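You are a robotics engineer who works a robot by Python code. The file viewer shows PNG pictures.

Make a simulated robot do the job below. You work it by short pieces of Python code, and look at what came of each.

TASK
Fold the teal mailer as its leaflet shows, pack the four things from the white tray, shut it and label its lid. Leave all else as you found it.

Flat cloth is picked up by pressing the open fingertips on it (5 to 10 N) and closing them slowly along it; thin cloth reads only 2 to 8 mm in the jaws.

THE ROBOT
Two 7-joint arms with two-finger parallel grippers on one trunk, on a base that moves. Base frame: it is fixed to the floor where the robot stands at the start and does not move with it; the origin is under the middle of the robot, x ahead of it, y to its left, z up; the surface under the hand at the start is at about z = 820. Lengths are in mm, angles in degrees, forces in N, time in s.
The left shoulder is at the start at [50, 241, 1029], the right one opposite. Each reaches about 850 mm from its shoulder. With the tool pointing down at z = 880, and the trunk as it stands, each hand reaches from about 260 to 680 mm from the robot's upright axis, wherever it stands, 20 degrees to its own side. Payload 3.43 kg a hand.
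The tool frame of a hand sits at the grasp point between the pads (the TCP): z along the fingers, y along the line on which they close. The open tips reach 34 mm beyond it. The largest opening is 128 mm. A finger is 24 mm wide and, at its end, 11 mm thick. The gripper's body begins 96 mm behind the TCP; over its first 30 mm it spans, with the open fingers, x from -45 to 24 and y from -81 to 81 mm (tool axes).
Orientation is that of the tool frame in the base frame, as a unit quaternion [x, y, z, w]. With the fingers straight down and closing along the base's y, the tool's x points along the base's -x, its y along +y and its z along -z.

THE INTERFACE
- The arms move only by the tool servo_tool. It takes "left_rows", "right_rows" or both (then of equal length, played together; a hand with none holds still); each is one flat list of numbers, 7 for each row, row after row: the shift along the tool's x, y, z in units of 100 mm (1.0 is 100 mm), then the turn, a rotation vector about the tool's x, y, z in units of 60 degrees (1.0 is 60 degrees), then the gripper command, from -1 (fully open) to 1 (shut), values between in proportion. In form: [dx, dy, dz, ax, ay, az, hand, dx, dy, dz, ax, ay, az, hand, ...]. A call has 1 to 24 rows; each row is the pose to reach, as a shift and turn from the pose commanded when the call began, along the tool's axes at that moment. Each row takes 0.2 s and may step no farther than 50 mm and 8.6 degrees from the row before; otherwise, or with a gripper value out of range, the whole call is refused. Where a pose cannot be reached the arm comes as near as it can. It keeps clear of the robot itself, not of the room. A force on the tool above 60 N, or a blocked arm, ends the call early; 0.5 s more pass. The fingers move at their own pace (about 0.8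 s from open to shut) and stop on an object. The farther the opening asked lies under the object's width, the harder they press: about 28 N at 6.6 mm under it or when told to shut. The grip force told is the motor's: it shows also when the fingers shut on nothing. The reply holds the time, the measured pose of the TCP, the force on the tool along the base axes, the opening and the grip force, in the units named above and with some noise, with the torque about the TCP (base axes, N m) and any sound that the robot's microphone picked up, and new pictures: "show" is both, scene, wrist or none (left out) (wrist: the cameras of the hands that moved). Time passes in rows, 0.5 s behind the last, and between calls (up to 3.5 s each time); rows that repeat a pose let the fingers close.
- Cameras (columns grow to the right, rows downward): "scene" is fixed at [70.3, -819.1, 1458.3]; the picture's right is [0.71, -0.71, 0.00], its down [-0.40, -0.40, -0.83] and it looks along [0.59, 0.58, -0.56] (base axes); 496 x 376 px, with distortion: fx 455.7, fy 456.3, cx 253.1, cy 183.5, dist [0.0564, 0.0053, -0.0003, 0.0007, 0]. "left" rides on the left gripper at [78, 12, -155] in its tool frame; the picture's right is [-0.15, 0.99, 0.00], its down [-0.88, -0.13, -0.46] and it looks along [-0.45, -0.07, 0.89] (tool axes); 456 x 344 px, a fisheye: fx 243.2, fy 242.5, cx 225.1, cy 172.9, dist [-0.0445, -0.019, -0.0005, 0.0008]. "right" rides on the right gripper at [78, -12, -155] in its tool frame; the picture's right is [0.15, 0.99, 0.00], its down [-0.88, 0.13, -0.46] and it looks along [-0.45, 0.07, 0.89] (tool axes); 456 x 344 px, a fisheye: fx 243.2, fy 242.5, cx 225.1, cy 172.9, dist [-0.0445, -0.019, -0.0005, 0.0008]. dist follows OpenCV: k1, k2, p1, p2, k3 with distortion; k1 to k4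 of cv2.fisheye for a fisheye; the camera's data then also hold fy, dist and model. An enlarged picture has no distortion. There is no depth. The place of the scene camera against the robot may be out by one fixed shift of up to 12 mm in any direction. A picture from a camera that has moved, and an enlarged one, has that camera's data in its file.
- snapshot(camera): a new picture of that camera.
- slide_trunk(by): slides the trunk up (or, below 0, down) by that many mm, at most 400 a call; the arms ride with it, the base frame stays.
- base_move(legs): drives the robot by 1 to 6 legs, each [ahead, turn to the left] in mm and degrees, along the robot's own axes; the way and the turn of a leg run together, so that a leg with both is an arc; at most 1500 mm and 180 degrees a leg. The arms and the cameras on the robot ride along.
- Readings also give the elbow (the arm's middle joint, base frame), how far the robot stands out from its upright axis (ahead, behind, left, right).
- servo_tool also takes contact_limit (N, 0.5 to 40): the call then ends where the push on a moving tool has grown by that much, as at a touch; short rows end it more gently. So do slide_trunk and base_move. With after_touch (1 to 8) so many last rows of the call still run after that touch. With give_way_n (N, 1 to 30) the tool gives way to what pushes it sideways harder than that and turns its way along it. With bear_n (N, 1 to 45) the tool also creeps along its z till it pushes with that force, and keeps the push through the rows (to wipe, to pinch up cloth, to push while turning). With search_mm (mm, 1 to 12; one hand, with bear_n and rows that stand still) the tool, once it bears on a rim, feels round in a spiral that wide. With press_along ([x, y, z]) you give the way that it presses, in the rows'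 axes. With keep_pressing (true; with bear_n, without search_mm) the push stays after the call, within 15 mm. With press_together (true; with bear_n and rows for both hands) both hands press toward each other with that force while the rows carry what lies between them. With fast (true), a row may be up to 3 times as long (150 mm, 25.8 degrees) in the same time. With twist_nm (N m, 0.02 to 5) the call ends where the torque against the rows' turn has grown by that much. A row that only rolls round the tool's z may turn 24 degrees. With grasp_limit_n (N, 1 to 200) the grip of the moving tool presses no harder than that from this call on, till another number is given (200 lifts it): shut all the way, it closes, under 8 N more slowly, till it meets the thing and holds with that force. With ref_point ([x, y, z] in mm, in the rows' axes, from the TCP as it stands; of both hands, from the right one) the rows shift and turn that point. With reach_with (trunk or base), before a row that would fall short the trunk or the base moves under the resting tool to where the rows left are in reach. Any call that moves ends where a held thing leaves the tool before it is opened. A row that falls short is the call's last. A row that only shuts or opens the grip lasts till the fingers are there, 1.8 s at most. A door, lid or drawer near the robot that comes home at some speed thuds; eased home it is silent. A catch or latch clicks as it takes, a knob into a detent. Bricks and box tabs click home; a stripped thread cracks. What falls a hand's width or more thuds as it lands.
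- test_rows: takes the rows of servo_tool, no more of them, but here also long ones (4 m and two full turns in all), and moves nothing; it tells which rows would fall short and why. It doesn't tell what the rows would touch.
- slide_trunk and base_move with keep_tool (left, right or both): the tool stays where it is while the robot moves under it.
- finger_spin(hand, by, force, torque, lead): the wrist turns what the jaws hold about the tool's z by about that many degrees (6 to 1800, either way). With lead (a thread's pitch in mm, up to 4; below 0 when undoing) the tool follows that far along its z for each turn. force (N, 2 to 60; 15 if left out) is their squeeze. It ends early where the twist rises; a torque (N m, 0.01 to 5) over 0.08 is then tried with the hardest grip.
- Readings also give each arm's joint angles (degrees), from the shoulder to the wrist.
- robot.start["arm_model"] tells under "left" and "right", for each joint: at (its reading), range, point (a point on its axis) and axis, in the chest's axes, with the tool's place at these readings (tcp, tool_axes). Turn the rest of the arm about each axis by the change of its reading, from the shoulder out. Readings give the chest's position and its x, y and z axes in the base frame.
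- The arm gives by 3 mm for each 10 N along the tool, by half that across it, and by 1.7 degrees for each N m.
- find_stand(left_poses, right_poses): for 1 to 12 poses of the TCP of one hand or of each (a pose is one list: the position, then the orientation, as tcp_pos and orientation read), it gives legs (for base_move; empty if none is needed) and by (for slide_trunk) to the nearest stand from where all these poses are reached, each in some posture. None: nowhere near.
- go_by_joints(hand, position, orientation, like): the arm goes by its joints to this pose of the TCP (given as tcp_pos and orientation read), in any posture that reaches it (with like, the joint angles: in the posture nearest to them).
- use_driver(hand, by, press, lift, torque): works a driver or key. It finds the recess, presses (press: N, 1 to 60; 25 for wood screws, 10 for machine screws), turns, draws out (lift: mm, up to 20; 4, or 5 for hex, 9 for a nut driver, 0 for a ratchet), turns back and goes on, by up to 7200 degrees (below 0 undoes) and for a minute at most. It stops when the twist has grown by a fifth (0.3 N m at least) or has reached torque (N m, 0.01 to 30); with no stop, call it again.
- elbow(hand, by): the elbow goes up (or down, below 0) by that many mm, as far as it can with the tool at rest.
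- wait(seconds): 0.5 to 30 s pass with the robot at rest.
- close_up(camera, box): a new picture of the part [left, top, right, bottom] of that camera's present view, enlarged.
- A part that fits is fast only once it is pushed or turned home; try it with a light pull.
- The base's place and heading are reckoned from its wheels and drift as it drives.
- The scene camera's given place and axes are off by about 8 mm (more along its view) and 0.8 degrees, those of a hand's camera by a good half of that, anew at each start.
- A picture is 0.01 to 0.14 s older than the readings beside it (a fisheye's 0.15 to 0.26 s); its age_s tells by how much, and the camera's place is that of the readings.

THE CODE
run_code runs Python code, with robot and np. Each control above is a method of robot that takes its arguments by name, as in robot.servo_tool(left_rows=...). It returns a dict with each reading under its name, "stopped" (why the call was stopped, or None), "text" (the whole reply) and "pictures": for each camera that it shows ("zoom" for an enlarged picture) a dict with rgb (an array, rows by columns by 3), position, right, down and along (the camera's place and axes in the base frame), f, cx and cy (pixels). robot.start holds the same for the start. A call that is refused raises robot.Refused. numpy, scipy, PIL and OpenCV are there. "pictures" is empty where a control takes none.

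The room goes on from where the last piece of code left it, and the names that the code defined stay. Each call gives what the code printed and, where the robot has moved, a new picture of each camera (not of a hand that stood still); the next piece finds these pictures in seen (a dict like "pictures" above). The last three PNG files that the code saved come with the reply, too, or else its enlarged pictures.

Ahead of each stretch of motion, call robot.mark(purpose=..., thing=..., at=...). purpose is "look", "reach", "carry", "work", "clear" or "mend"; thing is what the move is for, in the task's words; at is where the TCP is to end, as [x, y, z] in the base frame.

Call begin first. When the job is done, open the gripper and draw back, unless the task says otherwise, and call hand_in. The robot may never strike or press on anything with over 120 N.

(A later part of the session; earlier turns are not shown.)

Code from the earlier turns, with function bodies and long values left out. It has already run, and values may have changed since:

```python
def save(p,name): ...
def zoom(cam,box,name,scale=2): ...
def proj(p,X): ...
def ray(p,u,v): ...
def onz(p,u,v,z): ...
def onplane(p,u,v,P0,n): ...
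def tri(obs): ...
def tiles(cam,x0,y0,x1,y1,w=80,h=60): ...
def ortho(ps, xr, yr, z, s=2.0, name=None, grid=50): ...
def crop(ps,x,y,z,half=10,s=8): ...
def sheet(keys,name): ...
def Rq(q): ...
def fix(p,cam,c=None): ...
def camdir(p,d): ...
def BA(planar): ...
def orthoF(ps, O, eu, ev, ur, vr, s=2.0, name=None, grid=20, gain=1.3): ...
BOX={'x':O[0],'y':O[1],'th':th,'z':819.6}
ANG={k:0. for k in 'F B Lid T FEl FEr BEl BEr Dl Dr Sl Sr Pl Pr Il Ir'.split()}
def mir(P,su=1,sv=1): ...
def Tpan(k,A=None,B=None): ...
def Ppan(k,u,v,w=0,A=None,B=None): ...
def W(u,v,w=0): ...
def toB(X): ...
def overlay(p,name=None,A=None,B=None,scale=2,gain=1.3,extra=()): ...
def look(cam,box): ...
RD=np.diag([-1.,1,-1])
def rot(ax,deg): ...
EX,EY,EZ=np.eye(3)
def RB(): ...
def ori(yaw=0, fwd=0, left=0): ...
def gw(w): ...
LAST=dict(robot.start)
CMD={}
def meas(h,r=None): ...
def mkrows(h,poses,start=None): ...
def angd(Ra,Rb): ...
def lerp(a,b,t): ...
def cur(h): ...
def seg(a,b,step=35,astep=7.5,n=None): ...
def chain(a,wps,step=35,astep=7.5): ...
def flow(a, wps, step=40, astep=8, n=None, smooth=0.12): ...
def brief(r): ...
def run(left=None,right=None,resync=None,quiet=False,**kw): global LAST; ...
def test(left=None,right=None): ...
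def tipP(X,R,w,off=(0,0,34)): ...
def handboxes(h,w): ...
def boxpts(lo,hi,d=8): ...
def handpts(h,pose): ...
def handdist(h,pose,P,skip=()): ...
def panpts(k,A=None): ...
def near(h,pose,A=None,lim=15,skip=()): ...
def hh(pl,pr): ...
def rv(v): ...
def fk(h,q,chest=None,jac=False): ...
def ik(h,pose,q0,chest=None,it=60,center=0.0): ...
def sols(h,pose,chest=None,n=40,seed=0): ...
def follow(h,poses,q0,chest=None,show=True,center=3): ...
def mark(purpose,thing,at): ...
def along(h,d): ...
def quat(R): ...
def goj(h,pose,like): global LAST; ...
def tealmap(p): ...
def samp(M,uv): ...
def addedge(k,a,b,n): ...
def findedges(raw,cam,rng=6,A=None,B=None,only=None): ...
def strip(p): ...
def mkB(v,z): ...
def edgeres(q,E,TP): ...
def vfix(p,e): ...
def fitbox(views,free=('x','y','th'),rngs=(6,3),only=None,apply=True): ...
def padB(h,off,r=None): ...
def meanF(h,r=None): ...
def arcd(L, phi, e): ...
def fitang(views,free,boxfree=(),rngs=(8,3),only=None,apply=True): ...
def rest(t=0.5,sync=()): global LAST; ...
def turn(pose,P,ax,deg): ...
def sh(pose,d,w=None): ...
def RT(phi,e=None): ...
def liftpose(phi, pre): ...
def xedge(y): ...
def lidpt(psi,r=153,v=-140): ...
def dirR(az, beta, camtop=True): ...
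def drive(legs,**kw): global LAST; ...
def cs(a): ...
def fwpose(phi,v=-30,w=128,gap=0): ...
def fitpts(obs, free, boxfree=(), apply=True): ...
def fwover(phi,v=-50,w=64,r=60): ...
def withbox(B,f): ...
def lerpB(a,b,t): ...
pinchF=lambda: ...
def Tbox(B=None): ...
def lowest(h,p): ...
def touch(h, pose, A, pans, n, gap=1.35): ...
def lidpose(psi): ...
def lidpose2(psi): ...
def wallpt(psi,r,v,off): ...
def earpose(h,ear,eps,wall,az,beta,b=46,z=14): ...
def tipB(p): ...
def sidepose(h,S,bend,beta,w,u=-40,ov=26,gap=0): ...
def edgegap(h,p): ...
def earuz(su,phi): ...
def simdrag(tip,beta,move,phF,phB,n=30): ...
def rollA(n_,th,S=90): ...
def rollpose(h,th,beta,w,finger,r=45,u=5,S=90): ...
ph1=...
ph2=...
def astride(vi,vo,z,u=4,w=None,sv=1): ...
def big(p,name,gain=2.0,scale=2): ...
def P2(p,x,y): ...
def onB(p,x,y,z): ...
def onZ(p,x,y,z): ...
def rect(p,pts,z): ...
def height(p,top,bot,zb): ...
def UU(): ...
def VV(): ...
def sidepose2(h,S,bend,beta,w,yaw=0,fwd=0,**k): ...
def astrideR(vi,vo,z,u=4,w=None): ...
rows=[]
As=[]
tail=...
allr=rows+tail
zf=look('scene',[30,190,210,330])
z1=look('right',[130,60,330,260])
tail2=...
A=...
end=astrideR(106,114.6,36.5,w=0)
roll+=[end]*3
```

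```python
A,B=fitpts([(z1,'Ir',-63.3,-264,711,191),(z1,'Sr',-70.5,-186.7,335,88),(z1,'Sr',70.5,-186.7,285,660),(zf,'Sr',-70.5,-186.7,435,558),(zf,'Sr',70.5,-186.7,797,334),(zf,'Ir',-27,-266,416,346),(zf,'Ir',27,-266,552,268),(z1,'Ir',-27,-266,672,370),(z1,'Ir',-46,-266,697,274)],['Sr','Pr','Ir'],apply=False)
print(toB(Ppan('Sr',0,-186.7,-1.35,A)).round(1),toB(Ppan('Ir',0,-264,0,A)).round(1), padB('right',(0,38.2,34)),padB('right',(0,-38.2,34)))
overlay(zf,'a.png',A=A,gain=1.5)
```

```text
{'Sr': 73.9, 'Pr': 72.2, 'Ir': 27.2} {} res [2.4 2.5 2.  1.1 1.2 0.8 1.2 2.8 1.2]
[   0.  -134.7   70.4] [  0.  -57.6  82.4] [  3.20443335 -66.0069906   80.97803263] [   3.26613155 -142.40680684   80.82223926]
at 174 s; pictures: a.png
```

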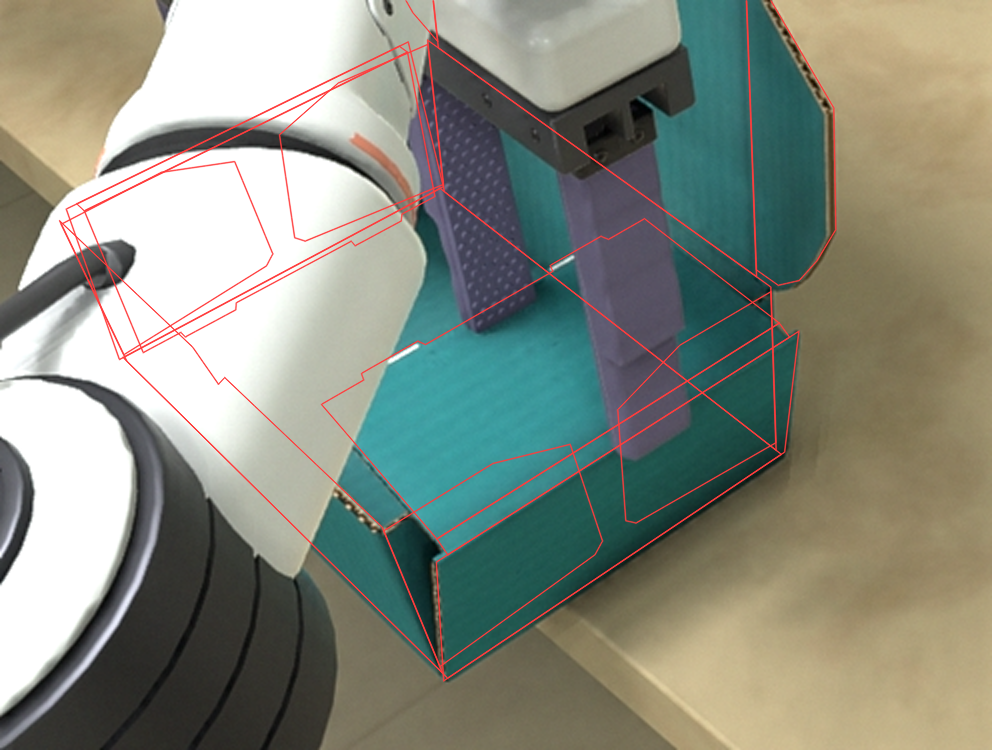

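```python
def astride2(vi,z,w,beta,u=4,sv=-1,wc=None):
    R=ori(0,0,sv*beta); return tipP(W(u,sv*vi,z),R,w if wc is None else wc,(0,-sv*w/2,34))
tail2=[astride2(67,77,80,3),astride2(67,72,80,6,wc=76),astride2(67,70,66,6,wc=62),astride2(67,67,54,4,wc=48),astride2(66.8,63,48,0)]
for p in tail2: print(toB(p[0]+p[1]@np.array([0,-p[2]/2,34])).round(1),toB(p[0]+p[1]@np.array([0,p[2]/2,34])).round(1))
t_=test(right=tail2+roll)
mark('work','teal mailer: right inner wall, rolled down and pressed out against the ears',end[0])
r=run(right=tail2+roll,contact_limit=25)
ANG.update(Sr=90,Pr=90,Ir=90,FEr=90,BEr=90)
zf=look('scene',[30,190,210,330]); overlay(zf,'a.png',gain=1.5)
z1=look('right',[130,60,330,260]); overlay(z1,'b.png',gain=1.8)
z2=look('left',[0,110,100,230]); overlay(z2,'c.png',gain=2.2)
print(meanF('left'),meanF('right'))
```

```text
[   4.  -146.9   72.8] [  4. -67.  77.]
[   4.  -144.6   63.8] [  4.  -69.   71.8]
[   4.  -130.6   63.3] [  4.  -69.   69.8]
[   4.  -117.9   63.4] [  4.  -70.   66.8]
[   4.  -114.8   63. ] [  4.  -66.8  63. ]
every row is in reach
right err [-0.3  1.8  2.3] 1.15
l tcp [312.2 -24.8 877.2] tipB [  2.1 110.2  22.5] F [0.3, -0.4, 3.3] M [-0.04, -0.32, 0.1] w 9.1 27.5 J [100, 5, -88, 76, -82, 96, -107]
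r tcp [ 322.6 -243.2  893.5] tipB [   3.8 -107.8   38.8] F [-0.6, 2.7, 3.8] M [0.52, -0.07, -0.01] w 15.2 22.5 J [103, 47, -90, 95, -80, 98, -134]
right joints allow a turn about the tool's z of: [310.0, -40.0]|chest position: [-160.3, -0.8, 1030.6]|stops so far: 1, the hardest at 62 N | stopped: None
[ 0.15243391 -0.19612216  4.16      ] [-0.17479586  2.68891175  4.        ]
at 179 s; pictures: scene, right, a.png, b.png, c.png
```

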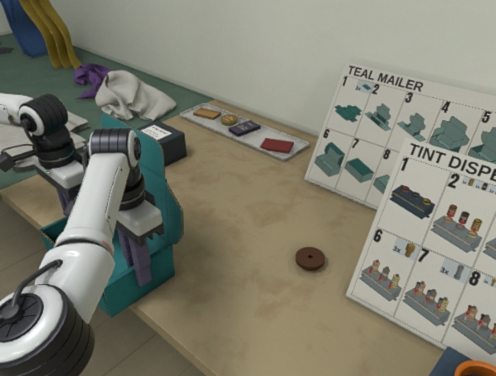

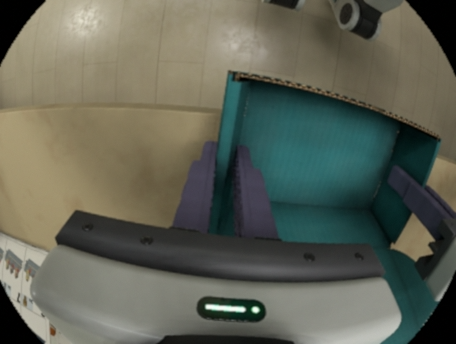

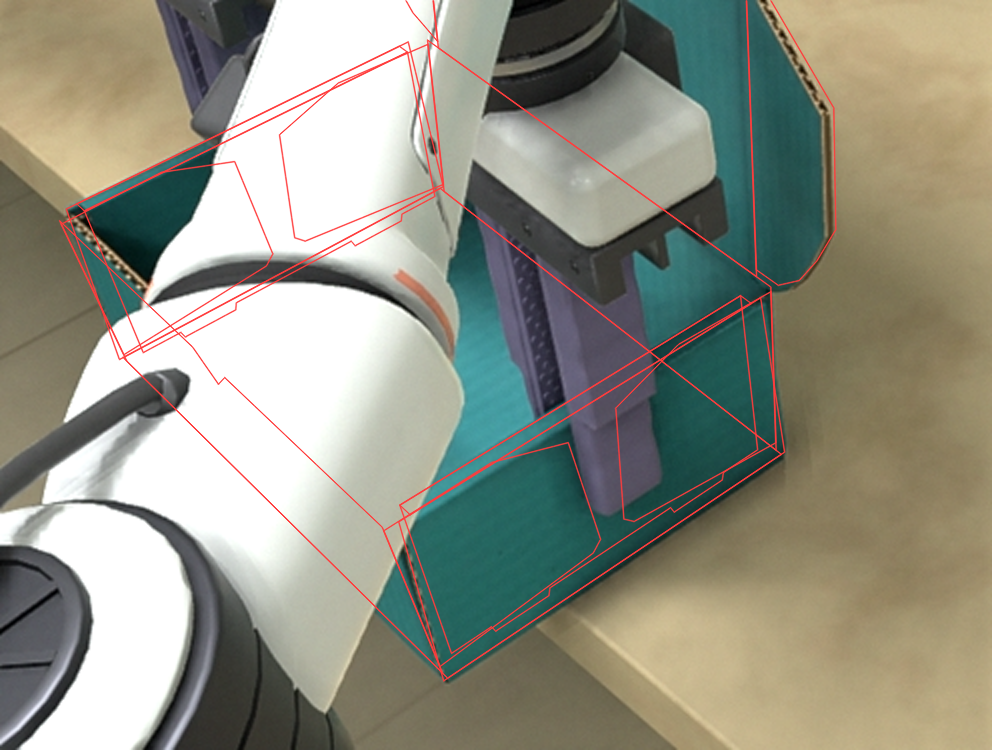

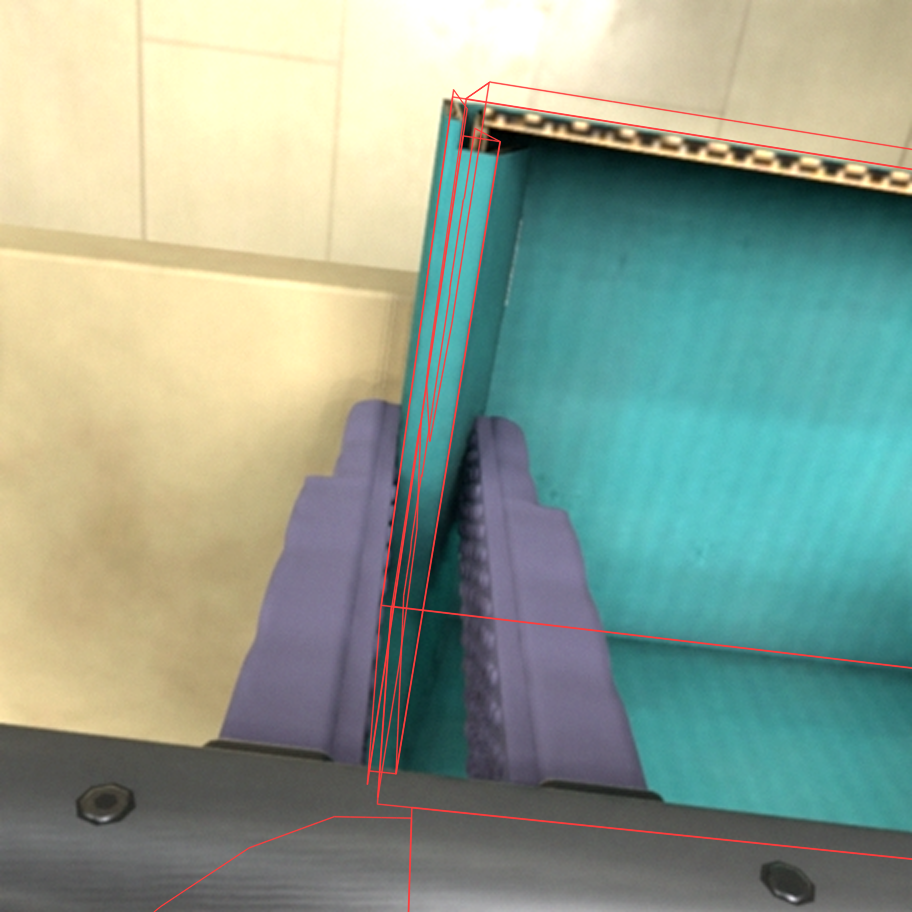

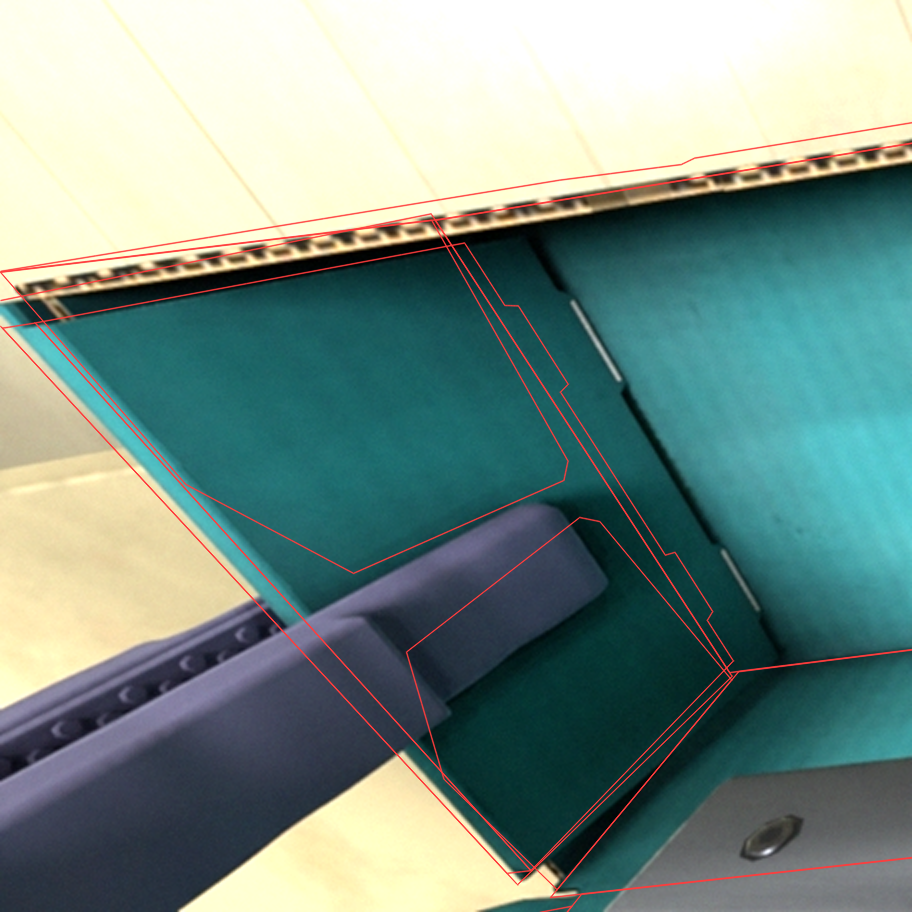

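```python
rows=[astrideR(106,114.8,z,w=0) for z in (39,41,42.5)]; rows+=[rows[-1]]*3
mark('work','teal mailer: right inner wall, pressed out until its tabs reach the slots',rows[-1][0])
r=run(right=rows,grasp_limit_n=200)
z2=look('left',[0,110,100,230]); overlay(z2,'c.png',gain=2.2)
print(meanF('left'),meanF('right'))
```

```text
right err [-1.   2.2 -2.5] 0.72
l tcp [312.3 -25.3 877.3] tipB [  2.2 109.5  22.6] F [-0.1, -0.8, 5.2] M [-0.25, -0.27, 0.07] w 9.1 27.7 J [100, 6, -88, 76, -82, 95, -107]
r tcp [ 321.9 -242.9  894.7] tipB [   3.1 -107.8   40. ] F [0.0, 3.2, -0.7] M [0.31, -0.03, -0.01] w 14.4 20.7 J [104, 47, -90, 94, -80, 98, -134]
right joints allow a turn about the tool's z of: [310.0, -40.0]|chest position: [-160.0, -0.9, 1030.6]|stops so far: 1, the hardest at 62 N | stopped: None
[-0.29192933 -0.29879301  4.52      ] [ 0.64790723  2.48652694 -0.87      ]
at 180 s; pictures: scene, c.png
```

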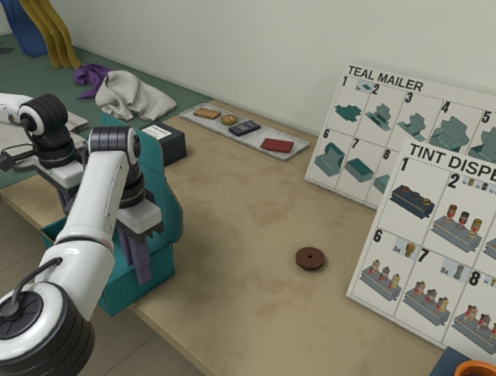

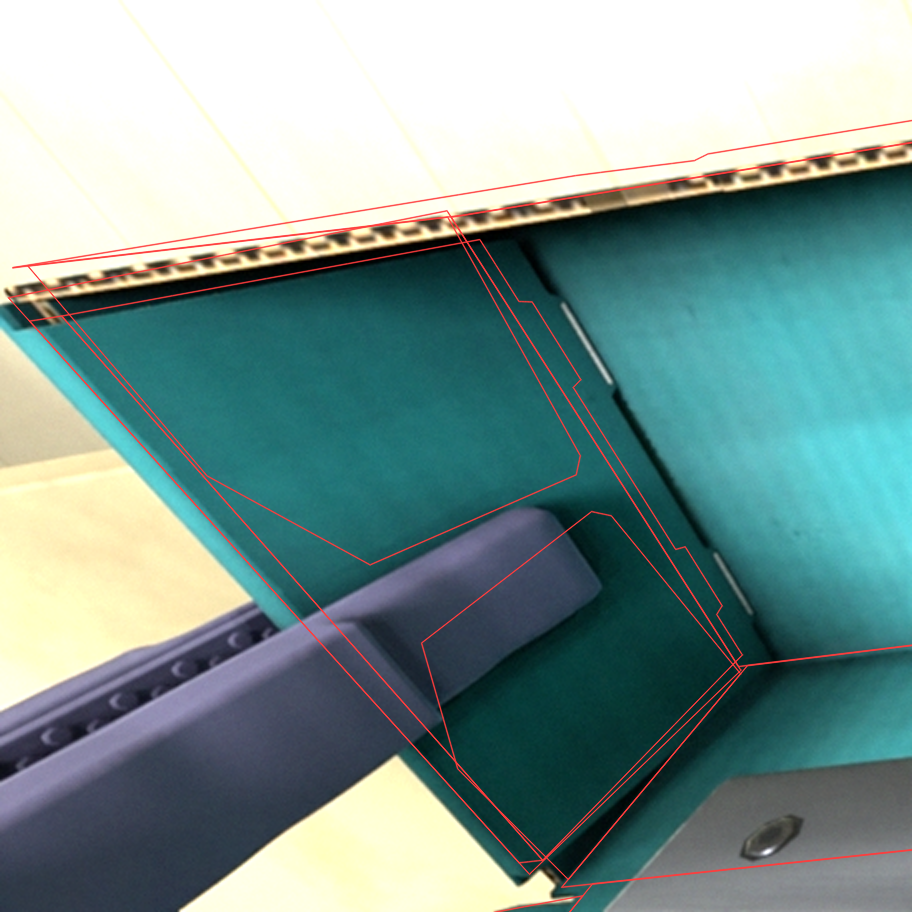

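```python
def astr(v,z,beta,u=4,sv=-1,w=0): return tipP(W(u,sv*v,z),ori(0,0,sv*beta),w)
rows=[astr(112,43,-1),astr(114,43.5,-2.2),astr(116,44,-3.4),astr(117,44,-4)]; rows+=[rows[-1]]*3
r=run(right=rows)
z2=look('left',[0,110,100,230]); overlay(z2,'c.png',gain=2.2)
print(meanF('left'),meanF('right'))
```

```text
right err [ 0.5  4.2 -0.7] 1.48
l tcp [311.  -26.6 879.4] tipB [  0.8 108.   24.7] F [1.2, -4.3, 3.9] M [-0.35, -0.34, 0.14] w 9.1 28.1 J [100, 6, -87, 76, -82, 95, -106]
r tcp [ 323.6 -245.1  897.9] tipB [   4.7 -111.9   43.2] F [-0.8, 5.0, 1.5] M [0.86, 0.04, -0.01] w 8.5 23.3 J [104, 46, -91, 94, -81, 100, -133]
right joints allow a turn about the tool's z of: [310.0, -40.0]|chest position: [-160.1, -0.9, 1030.6]|stops so far: 1, the hardest at 62 N | stopped: None
[ 0.11310316 -5.02829073  4.37      ] [-0.72283882  5.81277937  1.06      ]
at 181 s; pictures: scene, right, c.png
```

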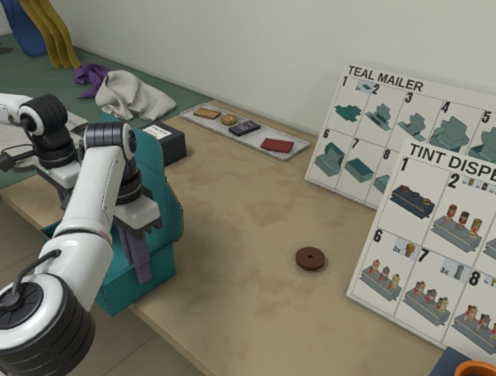

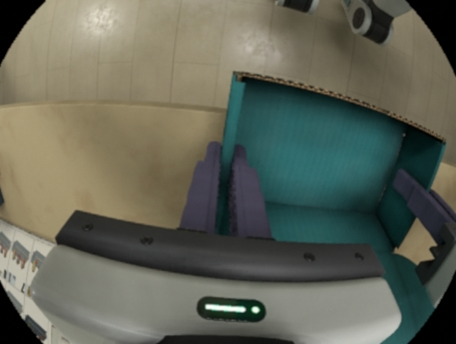

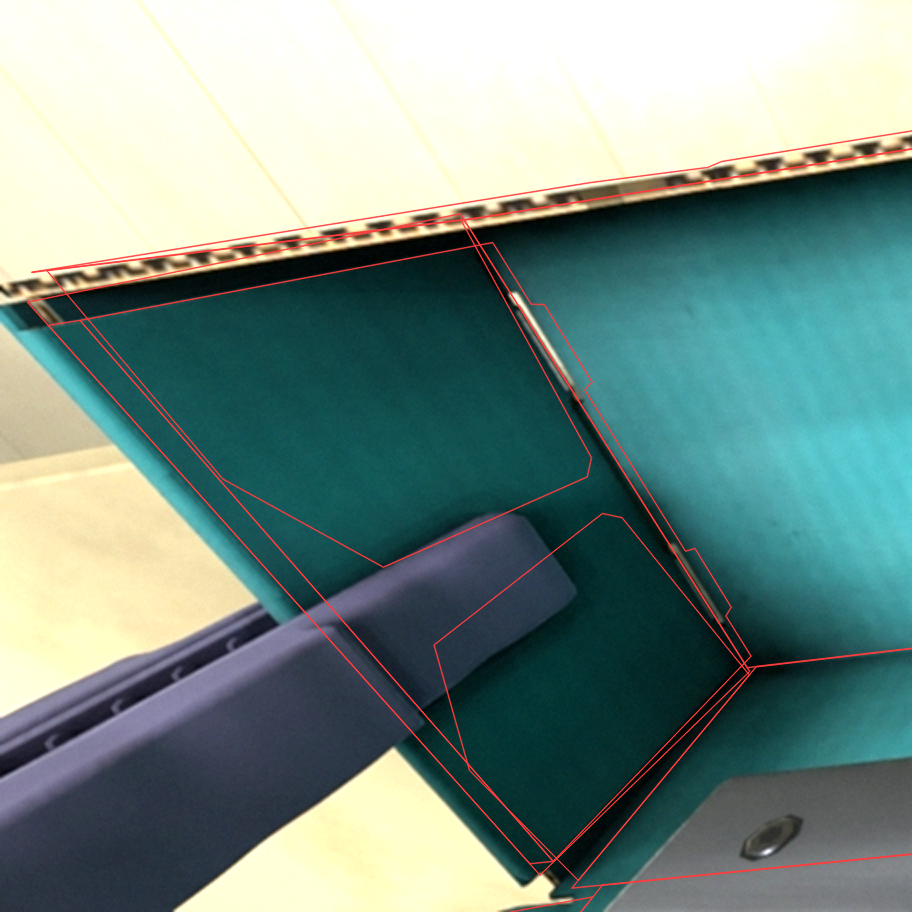

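```python
rows=[astr(116,40,-3),astr(115,35,-2),astr(115,30,-1.5),astr(115,25,-1),astr(115.5,21,-1),astr(116,18,-1),astr(116,16,-1)]; rows+=[rows[-1]]*2
mark('work','teal mailer: right inner wall, pressed down until its tabs click',astr(110,37,0)[0])
r=run(right=rows)
z2=look('left',[0,110,100,230]); overlay(z2,'c.png',gain=2.2)
print(meanF('left'),meanF('right'))
```

```text
right err [-1.   3.4 18.4] 1.1
l tcp [310.6 -27.  878. ] tipB [  0.5 107.9  23.3] F [3.7, -7.4, 1.5] M [-0.03, -0.22, 0.17] w 9.1 28.1 J [100, 5, -88, 76, -82, 95, -107]
r tcp [ 322.1 -246.7  889.1] tipB [   3.7 -112.3   34.4] F [-3.4, 0.9, 34.4] M [0.13, 0.05, 0.04] w 8.5 23.3 J [103, 48, -91, 96, -82, 98, -134]
right joints allow a turn about the tool's z of: [310.0, -30.0]|chest position: [-161.0, 0.9, 1030.2]|heard: click, click|stops so far: 1, the hardest at 62 N | stopped: None
[ 3.69900034 -7.5006664   2.27      ] [-2.35427623  0.70276842 34.22      ]
at 183 s; pictures: scene, right, c.png
```

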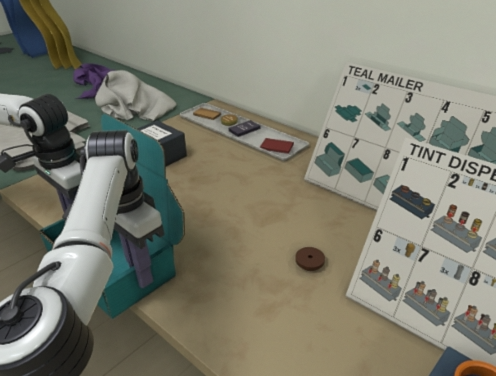

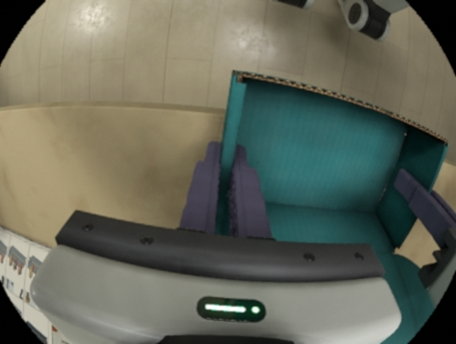

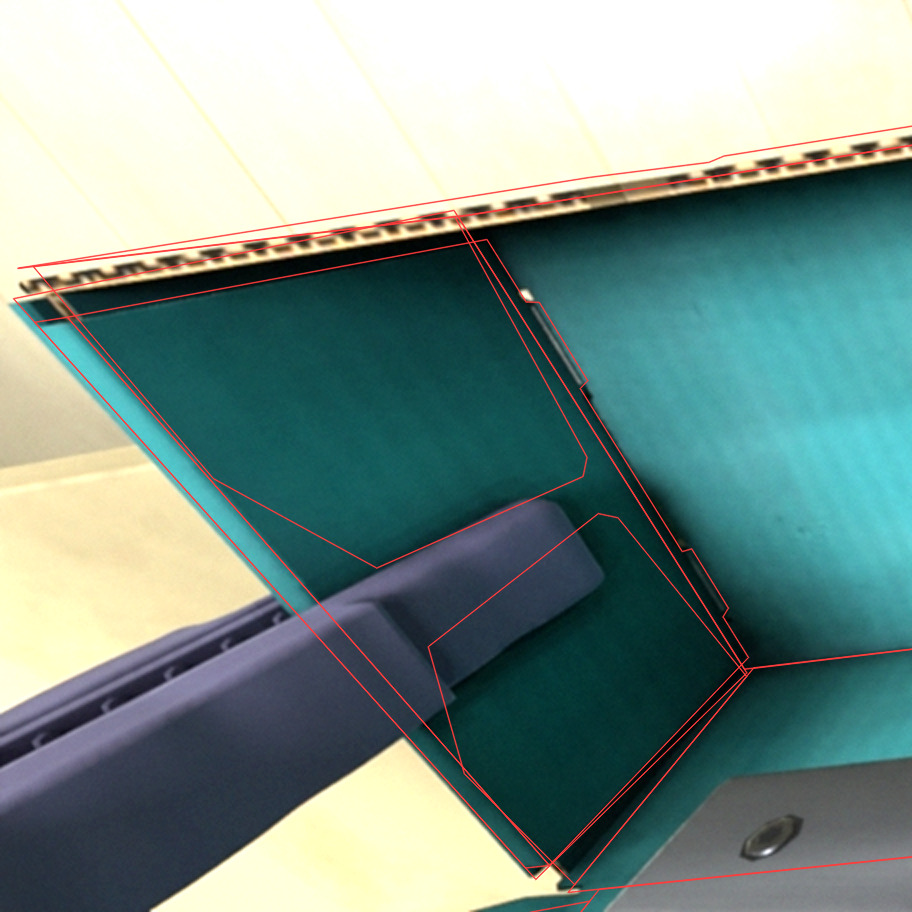

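```python
BOX['y']-=2.0
ANG.update(F=88,B=85)
c0=np.array(LAST['chest position']); c0[2]=0
def probe(az,z):
    d=rot(EZ,az)@np.array([1.,0,0])
    R=rot(EZ,az)@rot(EZ,-25)@rot(EY,70)@RD      # tool pointing back toward the robot, a little down
    way=[(c0+np.array([430,230,1000.]),RD,0),(c0+d*330+EZ*z,R,0)]
    xs=list(range(300,79,-12))
    way+=[tipP(c0+d*x+EZ*z,R,0) for x in xs]
    t=robot.test_rows(left_rows=mkrows('left',way[:24]))['text']; print(az,z,xs[:22],'\n',t[:700],'\n')
probe(0,800); probe(30,800)
```

```text
0 800 [300, 288, 276, 264, 252, 240, 228, 216, 204, 192, 180, 168, 156, 144, 132, 120, 108, 96, 84] 
 left hand would fall short: row 2, 3, 4, 5, 6, 7, 8, 9, 16, 17, 18, 19, 20, 21 (row 2: the arm would meet the robot's body; short by 50.0 mm and 11.0 degrees; no clear posture reaches the last pose from here; it does with the base -100.0 mm ahead and 0.0 to the left; with reach_with the robot looks for a place from which the rows are in reach) 

30 800 [300, 288, 276, 264, 252, 240, 228, 216, 204, 192, 180, 168, 156, 144, 132, 120, 108, 96, 84] 
 left hand would fall short: row 15, 16, 17, 18, 19, 20, 21 (row 15: the arm would meet the robot's body; short by 12.0 mm and 0.0 degrees; no clear posture reaches the last pose from here; it does with the base -100.0 mm ahead and 0.0 to the left; with reach_with the robot looks for a place from which the rows are in reach)
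at 183 s; pictures: scene
```

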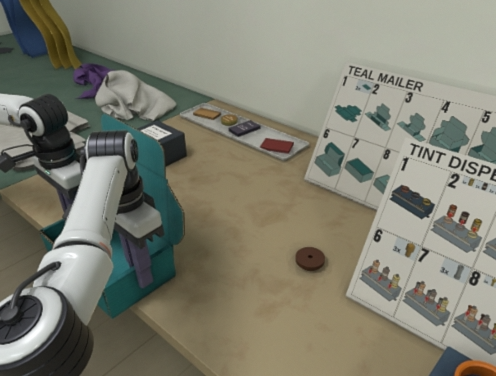

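```python
def probe(az,z):
    d=rot(EZ,az)@np.array([1.,0,0]); R=rot(EZ,az)@rot(EZ,-25)@rot(EY,65)@RD
    xs=list(range(228,107,-6))
    way=[(c0+np.array([430,230,1000.]),RD,0),(c0+d*330+EZ*z,R,0)]+[tipP(c0+d*x+EZ*z,R,0) for x in xs]
    t=robot.test_rows(left_rows=mkrows('left',way[:24]))['text']; import re
    m=re.search(r'short: row ([\d, ]+)',t); bad=[int(v) for v in m.group(1).replace(' ','').split(',') if v] if m else []
    print(az,z,[xs[b-3] for b in bad if b>=3][:12],t[t.find('('):][:90])
for az,z in((15,800),(25,800),(40,800),(25,750),(25,700),(25,830)): probe(az,z)
ITEMS={'tan':dict(c=(888.4,261.7),L=78.6,Wd=45.8,h=7,az=-73.5),'tin':dict(c=(900,167),L=53.5,Wd=53.5,h=14.5,az=-90),'filler':dict(c=(900.5,98),L=84.6,Wd=47.8,h=10,az=-6.5),'red':dict(c=(893.5,-43),L=84.4,Wd=52.9,h=6.5,az=-64)}
def inrobot(pose,st):
    Rz=rot(EZ,-st[2]); return (Rz@(pose[0]-np.array([st[0],st[1],0])),Rz@pose[1],pose[2])
def graspR(close_az,tilt):
    # closing axis at azimuth close_az+180 (pointing left), the tool tilted about it toward the far side
    return rot(EZ,close_az+90)@rot(EY,-tilt)@RD
CH0=np.array([0,0,1028.5])
qL=np.array(LAST['left_joint angles'])
for st in((85,-20,-25),(85,-30,-35),(85,-40,-45),(85,0,-35),(85,20,-45)):
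    o=[]
    for k,caz in(('tan',-73.5),('tin',-90),('filler',-96.5),('red',-64)):
        for tilt in range(0,50,2):
            p=tipP(np.r_[ITEMS[k]['c'],824+12*np.sin(np.radians(tilt))],graspR(caz,tilt),0)
            q,e,pt=ik('left',inrobot(p,st),qL,CH0,80,center=3)
            if e<1 and q[3]>18: break
        o.append((k,tilt,np.round(q).astype(int).tolist()))
    print(st); [print('   ',x) for x in o]
```

```text
15 800 [150, 144, 138, 132, 126, 120, 114, 108] (row 16: the arm would meet the robot's body; short by 3.0 mm and 0.0 degrees; no clear po
25 800 [156, 150, 144, 138, 132, 126, 120, 114, 108] (row 15: the arm would meet the robot's body; short by 4.0 mm and 0.0 degrees; no clear po
40 800 [186, 180, 174, 168, 162, 156, 150, 144, 138, 132, 126, 120] (row 10: the arm would meet the robot's body; short by 6.0 mm and 0.0 degrees; no clear po
25 750 [114, 108] (row 22: the arm would meet the robot's body; short by 8.0 mm and 0.0 degrees; no clear po
25 700 [120, 114, 108] (row 21: the arm would meet the robot's body; short by 6.0 mm and 0.0 degrees; the last po
25 830 [156, 150, 144, 138, 132, 126, 120, 114, 108] (row 15: the arm would meet the robot's body; short by 4.0 mm and 0.0 degrees; no clear po
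(85, -20, -25)
    ('tan', 14, [98, 46, -93, 29, -96, 83, -155])
    ('tin', 14, [96, 35, -91, 23, -93, 82, -167])
    ('filler', 16, [96, 32, -91, 28, -94, 80, -165])
    ('red', 32, [95, 9, -102, 25, -108, 78, -110])
(85, -30, -35)
    ('tan', 8, [99, 59, -92, 27, -96, 90, -160])
    ('tin', 8, [98, 51, -92, 27, -93, 89, -169])
    ('filler', 8, [98, 45, -94, 27, -90, 88, -169])
    ('red', 16, [97, 26, -97, 24, -98, 86, -121])
(85, -40, -45)
    ('tan', 4, [102, 72, -88, 24, -101, 95, -167])
    ('tin', 6, [100, 71, -90, 39, -97, 93, -168])
    ('filler', 4, [102, 62, -97, 35, -90, 92, -169])
    ('red', 4, [98, 41, -94, 21, -92, 94, -130])
(85, 0, -35)
    ('tan', 6, [99, 54, -92, 22, -95, 91, -161])
    ('tin', 8, [98, 48, -92, 28, -93, 89, -166])
    ('filler', 8, [97, 40, -92, 23, -92, 89, -169])
    ('red', 20, [97, 22, -98, 25, -100, 85, -116])
(85, 20, -45)
    ('tan', 2, [101, 68, -90, 28, -98, 96, -159])
    ('tin', 2, [99, 59, -91, 26, -94, 95, -168])
    ('filler', 2, [99, 51, -95, 24, -90, 94, -169])
    ('red', 10, [98, 35, -96, 24, -95, 90, -121])
at 183 s; pictures: scene
```

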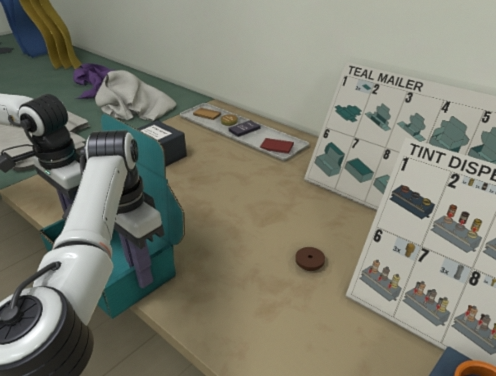

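```python
for az,z in((0,720),(45,720),(60,720),(25,775)): probe(az,z)
CH1=np.array([0,0,1138.5])
for st in((132,-22,-22),(132,-24,-30),(125,-24,-30),(125,-30,-35)):
    o=[]
    for k,caz in(('tan',-73.5),('tin',-80),('filler',-96.5),('red',-64)):
        for tilt in range(0,50,2):
            p=tipP(np.r_[ITEMS[k]['c'],824+12*np.sin(np.radians(tilt))],graspR(caz,tilt),0)
            q,e,pt=ik('left',inrobot(p,st),qL,CH1,80,center=3)
            if e<1 and q[3]>22: break
        o.append((k,tilt,np.round(q).astype(int).tolist()))
    print(st); [print('   ',x) for x in o]
```

```text
0 720 [228, 114, 108] (row 2: the arm would meet the robot's body; short by 33.0 mm and 6.0 degrees; no clear po
45 720 [162, 156, 150, 144, 138, 132, 126, 120, 114, 108] (row 14: the arm would meet the robot's body; short by 5.0 mm and 0.0 degrees; no clear po
60 720 [210, 204, 198, 192, 186, 180, 174, 168, 162, 156, 150, 144] (row 6: the arm would meet the robot's body; short by 4.0 mm and 0.0 degrees; no clear pos
25 775 [156, 150, 144, 138, 132, 126, 120, 114, 108] (row 15: the arm would meet the robot's body; short by 4.0 mm and 0.0 degrees; no clear po
(132, -22, -22)
    ('tan', 6, [86, 44, -93, 31, -89, 79, -154])
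    ('tin', 6, [86, 31, -92, 23, -90, 80, -156])
    ('filler', 8, [86, 28, -92, 28, -91, 77, -164])
    ('red', 20, [86, 7, -99, 22, -101, 75, -113])
(132, -24, -30)
    ('tan', 0, [85, 53, -93, 27, -85, 85, -160])
    ('tin', 0, [86, 42, -92, 23, -86, 85, -159])
    ('filler', 2, [86, 39, -92, 30, -88, 83, -166])
    ('red', 10, [87, 22, -96, 29, -94, 80, -116])
(125, -24, -30)
    ('tan', 2, [86, 54, -93, 29, -86, 83, -158])
    ('tin', 2, [86, 43, -93, 26, -87, 83, -157])
    ('filler', 2, [85, 35, -89, 23, -90, 84, -169])
    ('red', 12, [87, 22, -96, 29, -96, 79, -115])
(125, -30, -35)
    ('tan', 0, [85, 62, -94, 31, -84, 84, -160])
    ('tin', 0, [86, 53, -93, 31, -86, 84, -157])
    ('filler', 0, [86, 46, -92, 30, -87, 85, -167])
    ('red', 4, [86, 29, -94, 24, -90, 83, -123])
at 183 s; pictures: scene
```

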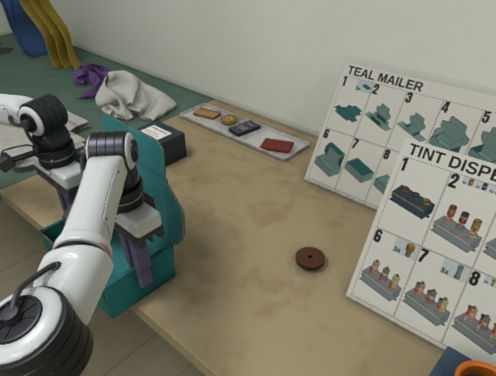

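```python
import re
def probe2(y,z,yaw=0,pitch=60):
    R=rot(EZ,yaw)@rot(EY,pitch)@RD
    xs=list(range(200,-1,-10))
    way=[(c0+np.array([430,260,980.]),RD,0),tipP(c0+np.array([260,max(y,120),z]),R,0)]+[tipP(c0+np.array([x,y,z]),R,0) for x in xs]
    t=robot.test_rows(left_rows=mkrows('left',way[:24]))['text']
    m=re.search(r'short: row ([\d, ]+)',t); bad=[int(v) for v in m.group(1).replace(' ','').split(',') if v] if m else []
    print(y,z,[xs[b-3] if b>=3 else -b for b in bad][:6],t[t.find('('):][:80])
for z in(700,800):
    for y in(60,90,120,150,180,210): probe2(y,z,yaw=0)
```

```text
60 700 [110, 100, 90, 80, 70, 60] (row 12: the arm would meet the robot's body; short by 5.0 mm and 0.0 degrees; n
90 700 [110, 100, 90, 80, 70, 60] (row 12: the arm would meet the robot's body; short by 5.0 mm and 0.0 degrees; n
120 700 [110, 100, 90, 80, 70, 60] (row 12: the arm would meet the robot's body; short by 5.0 mm and 0.0 degrees; n
150 700 [110, 100, 90, 80, 70, 60] (row 12: the arm would meet the robot's body; short by 5.0 mm and 0.0 degrees; n
180 700 [110, 100, 90, 80, 70, 60] (row 12: the arm would meet the robot's body; short by 5.0 mm and 0.0 degrees; n
210 700 [] h
60 800 [140, 130, 120, 110, 100, 90] (row 9: the arm would meet the robot's body; short by 6.0 mm and 0.0 degrees; no
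90 800 [140, 130, 120, 110, 100, 90] (row 9: the arm would meet the robot's body; short by 6.0 mm and 0.0 degrees; no
120 800 [140, 130, 120, 110, 100, 90] (row 9: the arm would meet the robot's body; short by 6.0 mm and 0.0 degrees; no
150 800 [140, 130, 120, 110, 100, 90] (row 9: the arm would meet the robot's body; short by 5.0 mm and 0.0 degrees; no
180 800 [30, 20, 10, 0] (row 20: the arm would meet the robot's body; short by 9.0 mm and 0.0 degrees; n
210 800 [10, 0] (row 22: joint 4 at its end (1 is at the shoulder); short by 11.0 mm and 0.0 deg
at 183 s; pictures: scene
```

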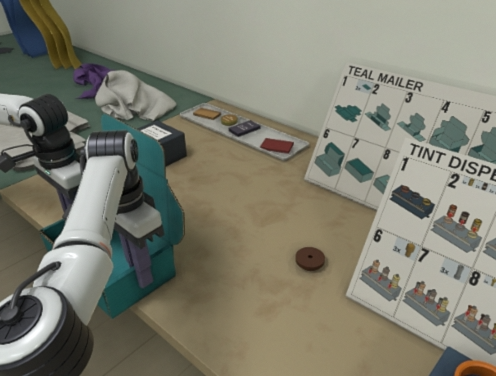

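```python
ml,mr=meas('left'),meas('right')
tl=(ml[0]+EZ*6+np.array([0,1.0,0]),CMD['left'][1],0); tr=(mr[0]+EZ*6+np.array([0.5,0.5,0]),ori(0,0,0),0)
lc,rc=cur('left'),cur('right')
ll=[lerp(lc,tl,t) for t in(0.1,0.25,0.6,1)]; rr=[lerp(rc,tr,t) for t in(0.3,0.65,0.9,1)]
test(left=ll,right=rr)
mark('carry','teal mailer, back onto the table',tr[0]+EX*175)
r=run(left=ll,right=rr)
print(meanF('left'),meanF('right'))
PL0,PR0=meas('left'),meas('right')
r=drive([[175,0]])
dB=(meas('left')[0]+meas('right')[0]-PL0[0]-PR0[0])/2; print(dB, meas('left')[0]-PL0[0], meas('right')[0]-PR0[0])
```

```text
every row is in reach
left err [-0.5 -1.8 -0.9] 0.83
right err [ 0.4  0.3 -1.4] 0.59
l tcp [310.1 -27.8 883.1] tipB [ -0.6 109.5  28.4] F [0.5, 2.3, -0.1] M [-0.11, 0.11, 0.05] w 9.1 28.0 J [100, 4, -87, 75, -81, 97, -107]
r tcp [ 323.  -245.9  893.7] tipB [   4.2 -109.6   39. ] F [-0.4, -3.1, -1.7] M [-0.01, -0.14, 0.02] w 8.4 23.0 J [105, 47, -92, 95, -79, 98, -134]
left joints allow a turn about the tool's z of: [60.0, -300.0]|right joints allow a turn about the tool's z of: [310.0, -40.0]|chest position: [-158.0, 0.6, 1026.8]|stops so far: 1, the hardest at 62 N | stopped: None
[ 0.58971885  2.2786469  -0.1       ] [-0.52113567 -3.08195029 -1.7       ]
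l tcp [484.9 -27.3 883.1] tipB [174.2 103.2  28.4] F [0.1, 3.4, -0.8] M [-0.02, 0.12, 0.06] w 9.1 27.7 J [100, 4, -87, 75, -81, 97, -107]
r tcp [ 496.9 -245.1  894.3] tipB [ 178.  -115.5   39.6] F [-0.3, -3.0, -1.0] M [-0.09, -0.11, -0.06] w 8.4 23.0 J [105, 47, -92, 95, -79, 98, -134]
chest position: [15.1, 1.1, 1027.2]|stops so far: 1, the hardest at 62 N | stopped: None
[18.0, 1.2, -0.2]
[174.35   0.65   0.3 ] [174.8   0.5   0. ] [173.9   0.8   0.6]
at 186 s; pictures: scene, right, left
```

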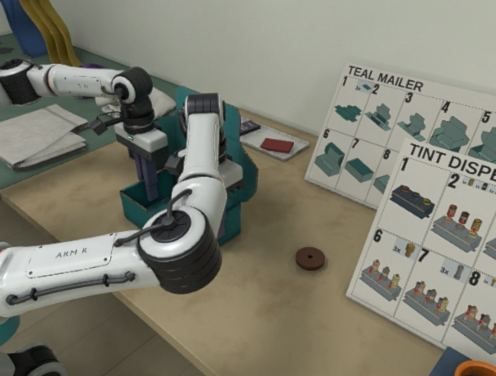

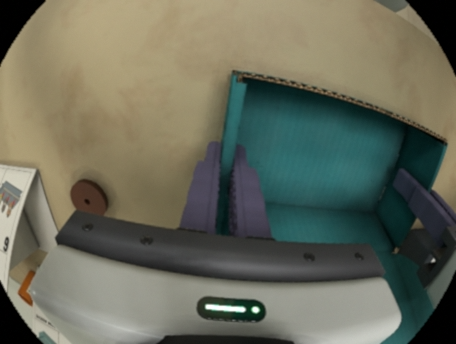

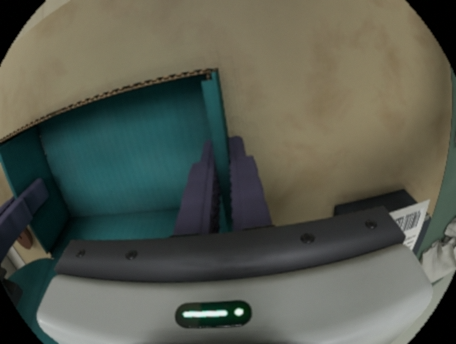

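```python
rest(0.5,sync=('left','right'))
BOX['x']+=174.3; BOX['y']+=0.8; BOX['z']=820.7+5.2
pr_=fix(robot.snapshot(camera='right')['pictures']['right'],'right'); overlay(pr_,'b.png',gain=1.6)
pl_=fix(robot.snapshot(camera='left')['pictures']['left'],'left'); overlay(pl_,'c.png',gain=1.6)
zf=look('scene',[105,70,305,270]); overlay(zf,'a.png',gain=1.5)
print(padB('left',(0,0,34)),padB('right',(0,0,34)))
```

```text
[  0.21159743 109.00676801  22.80231125] [   3.75242901 -109.96879996   34.40115556]
at 187 s; pictures: scene, b.png, c.png, a.png
```

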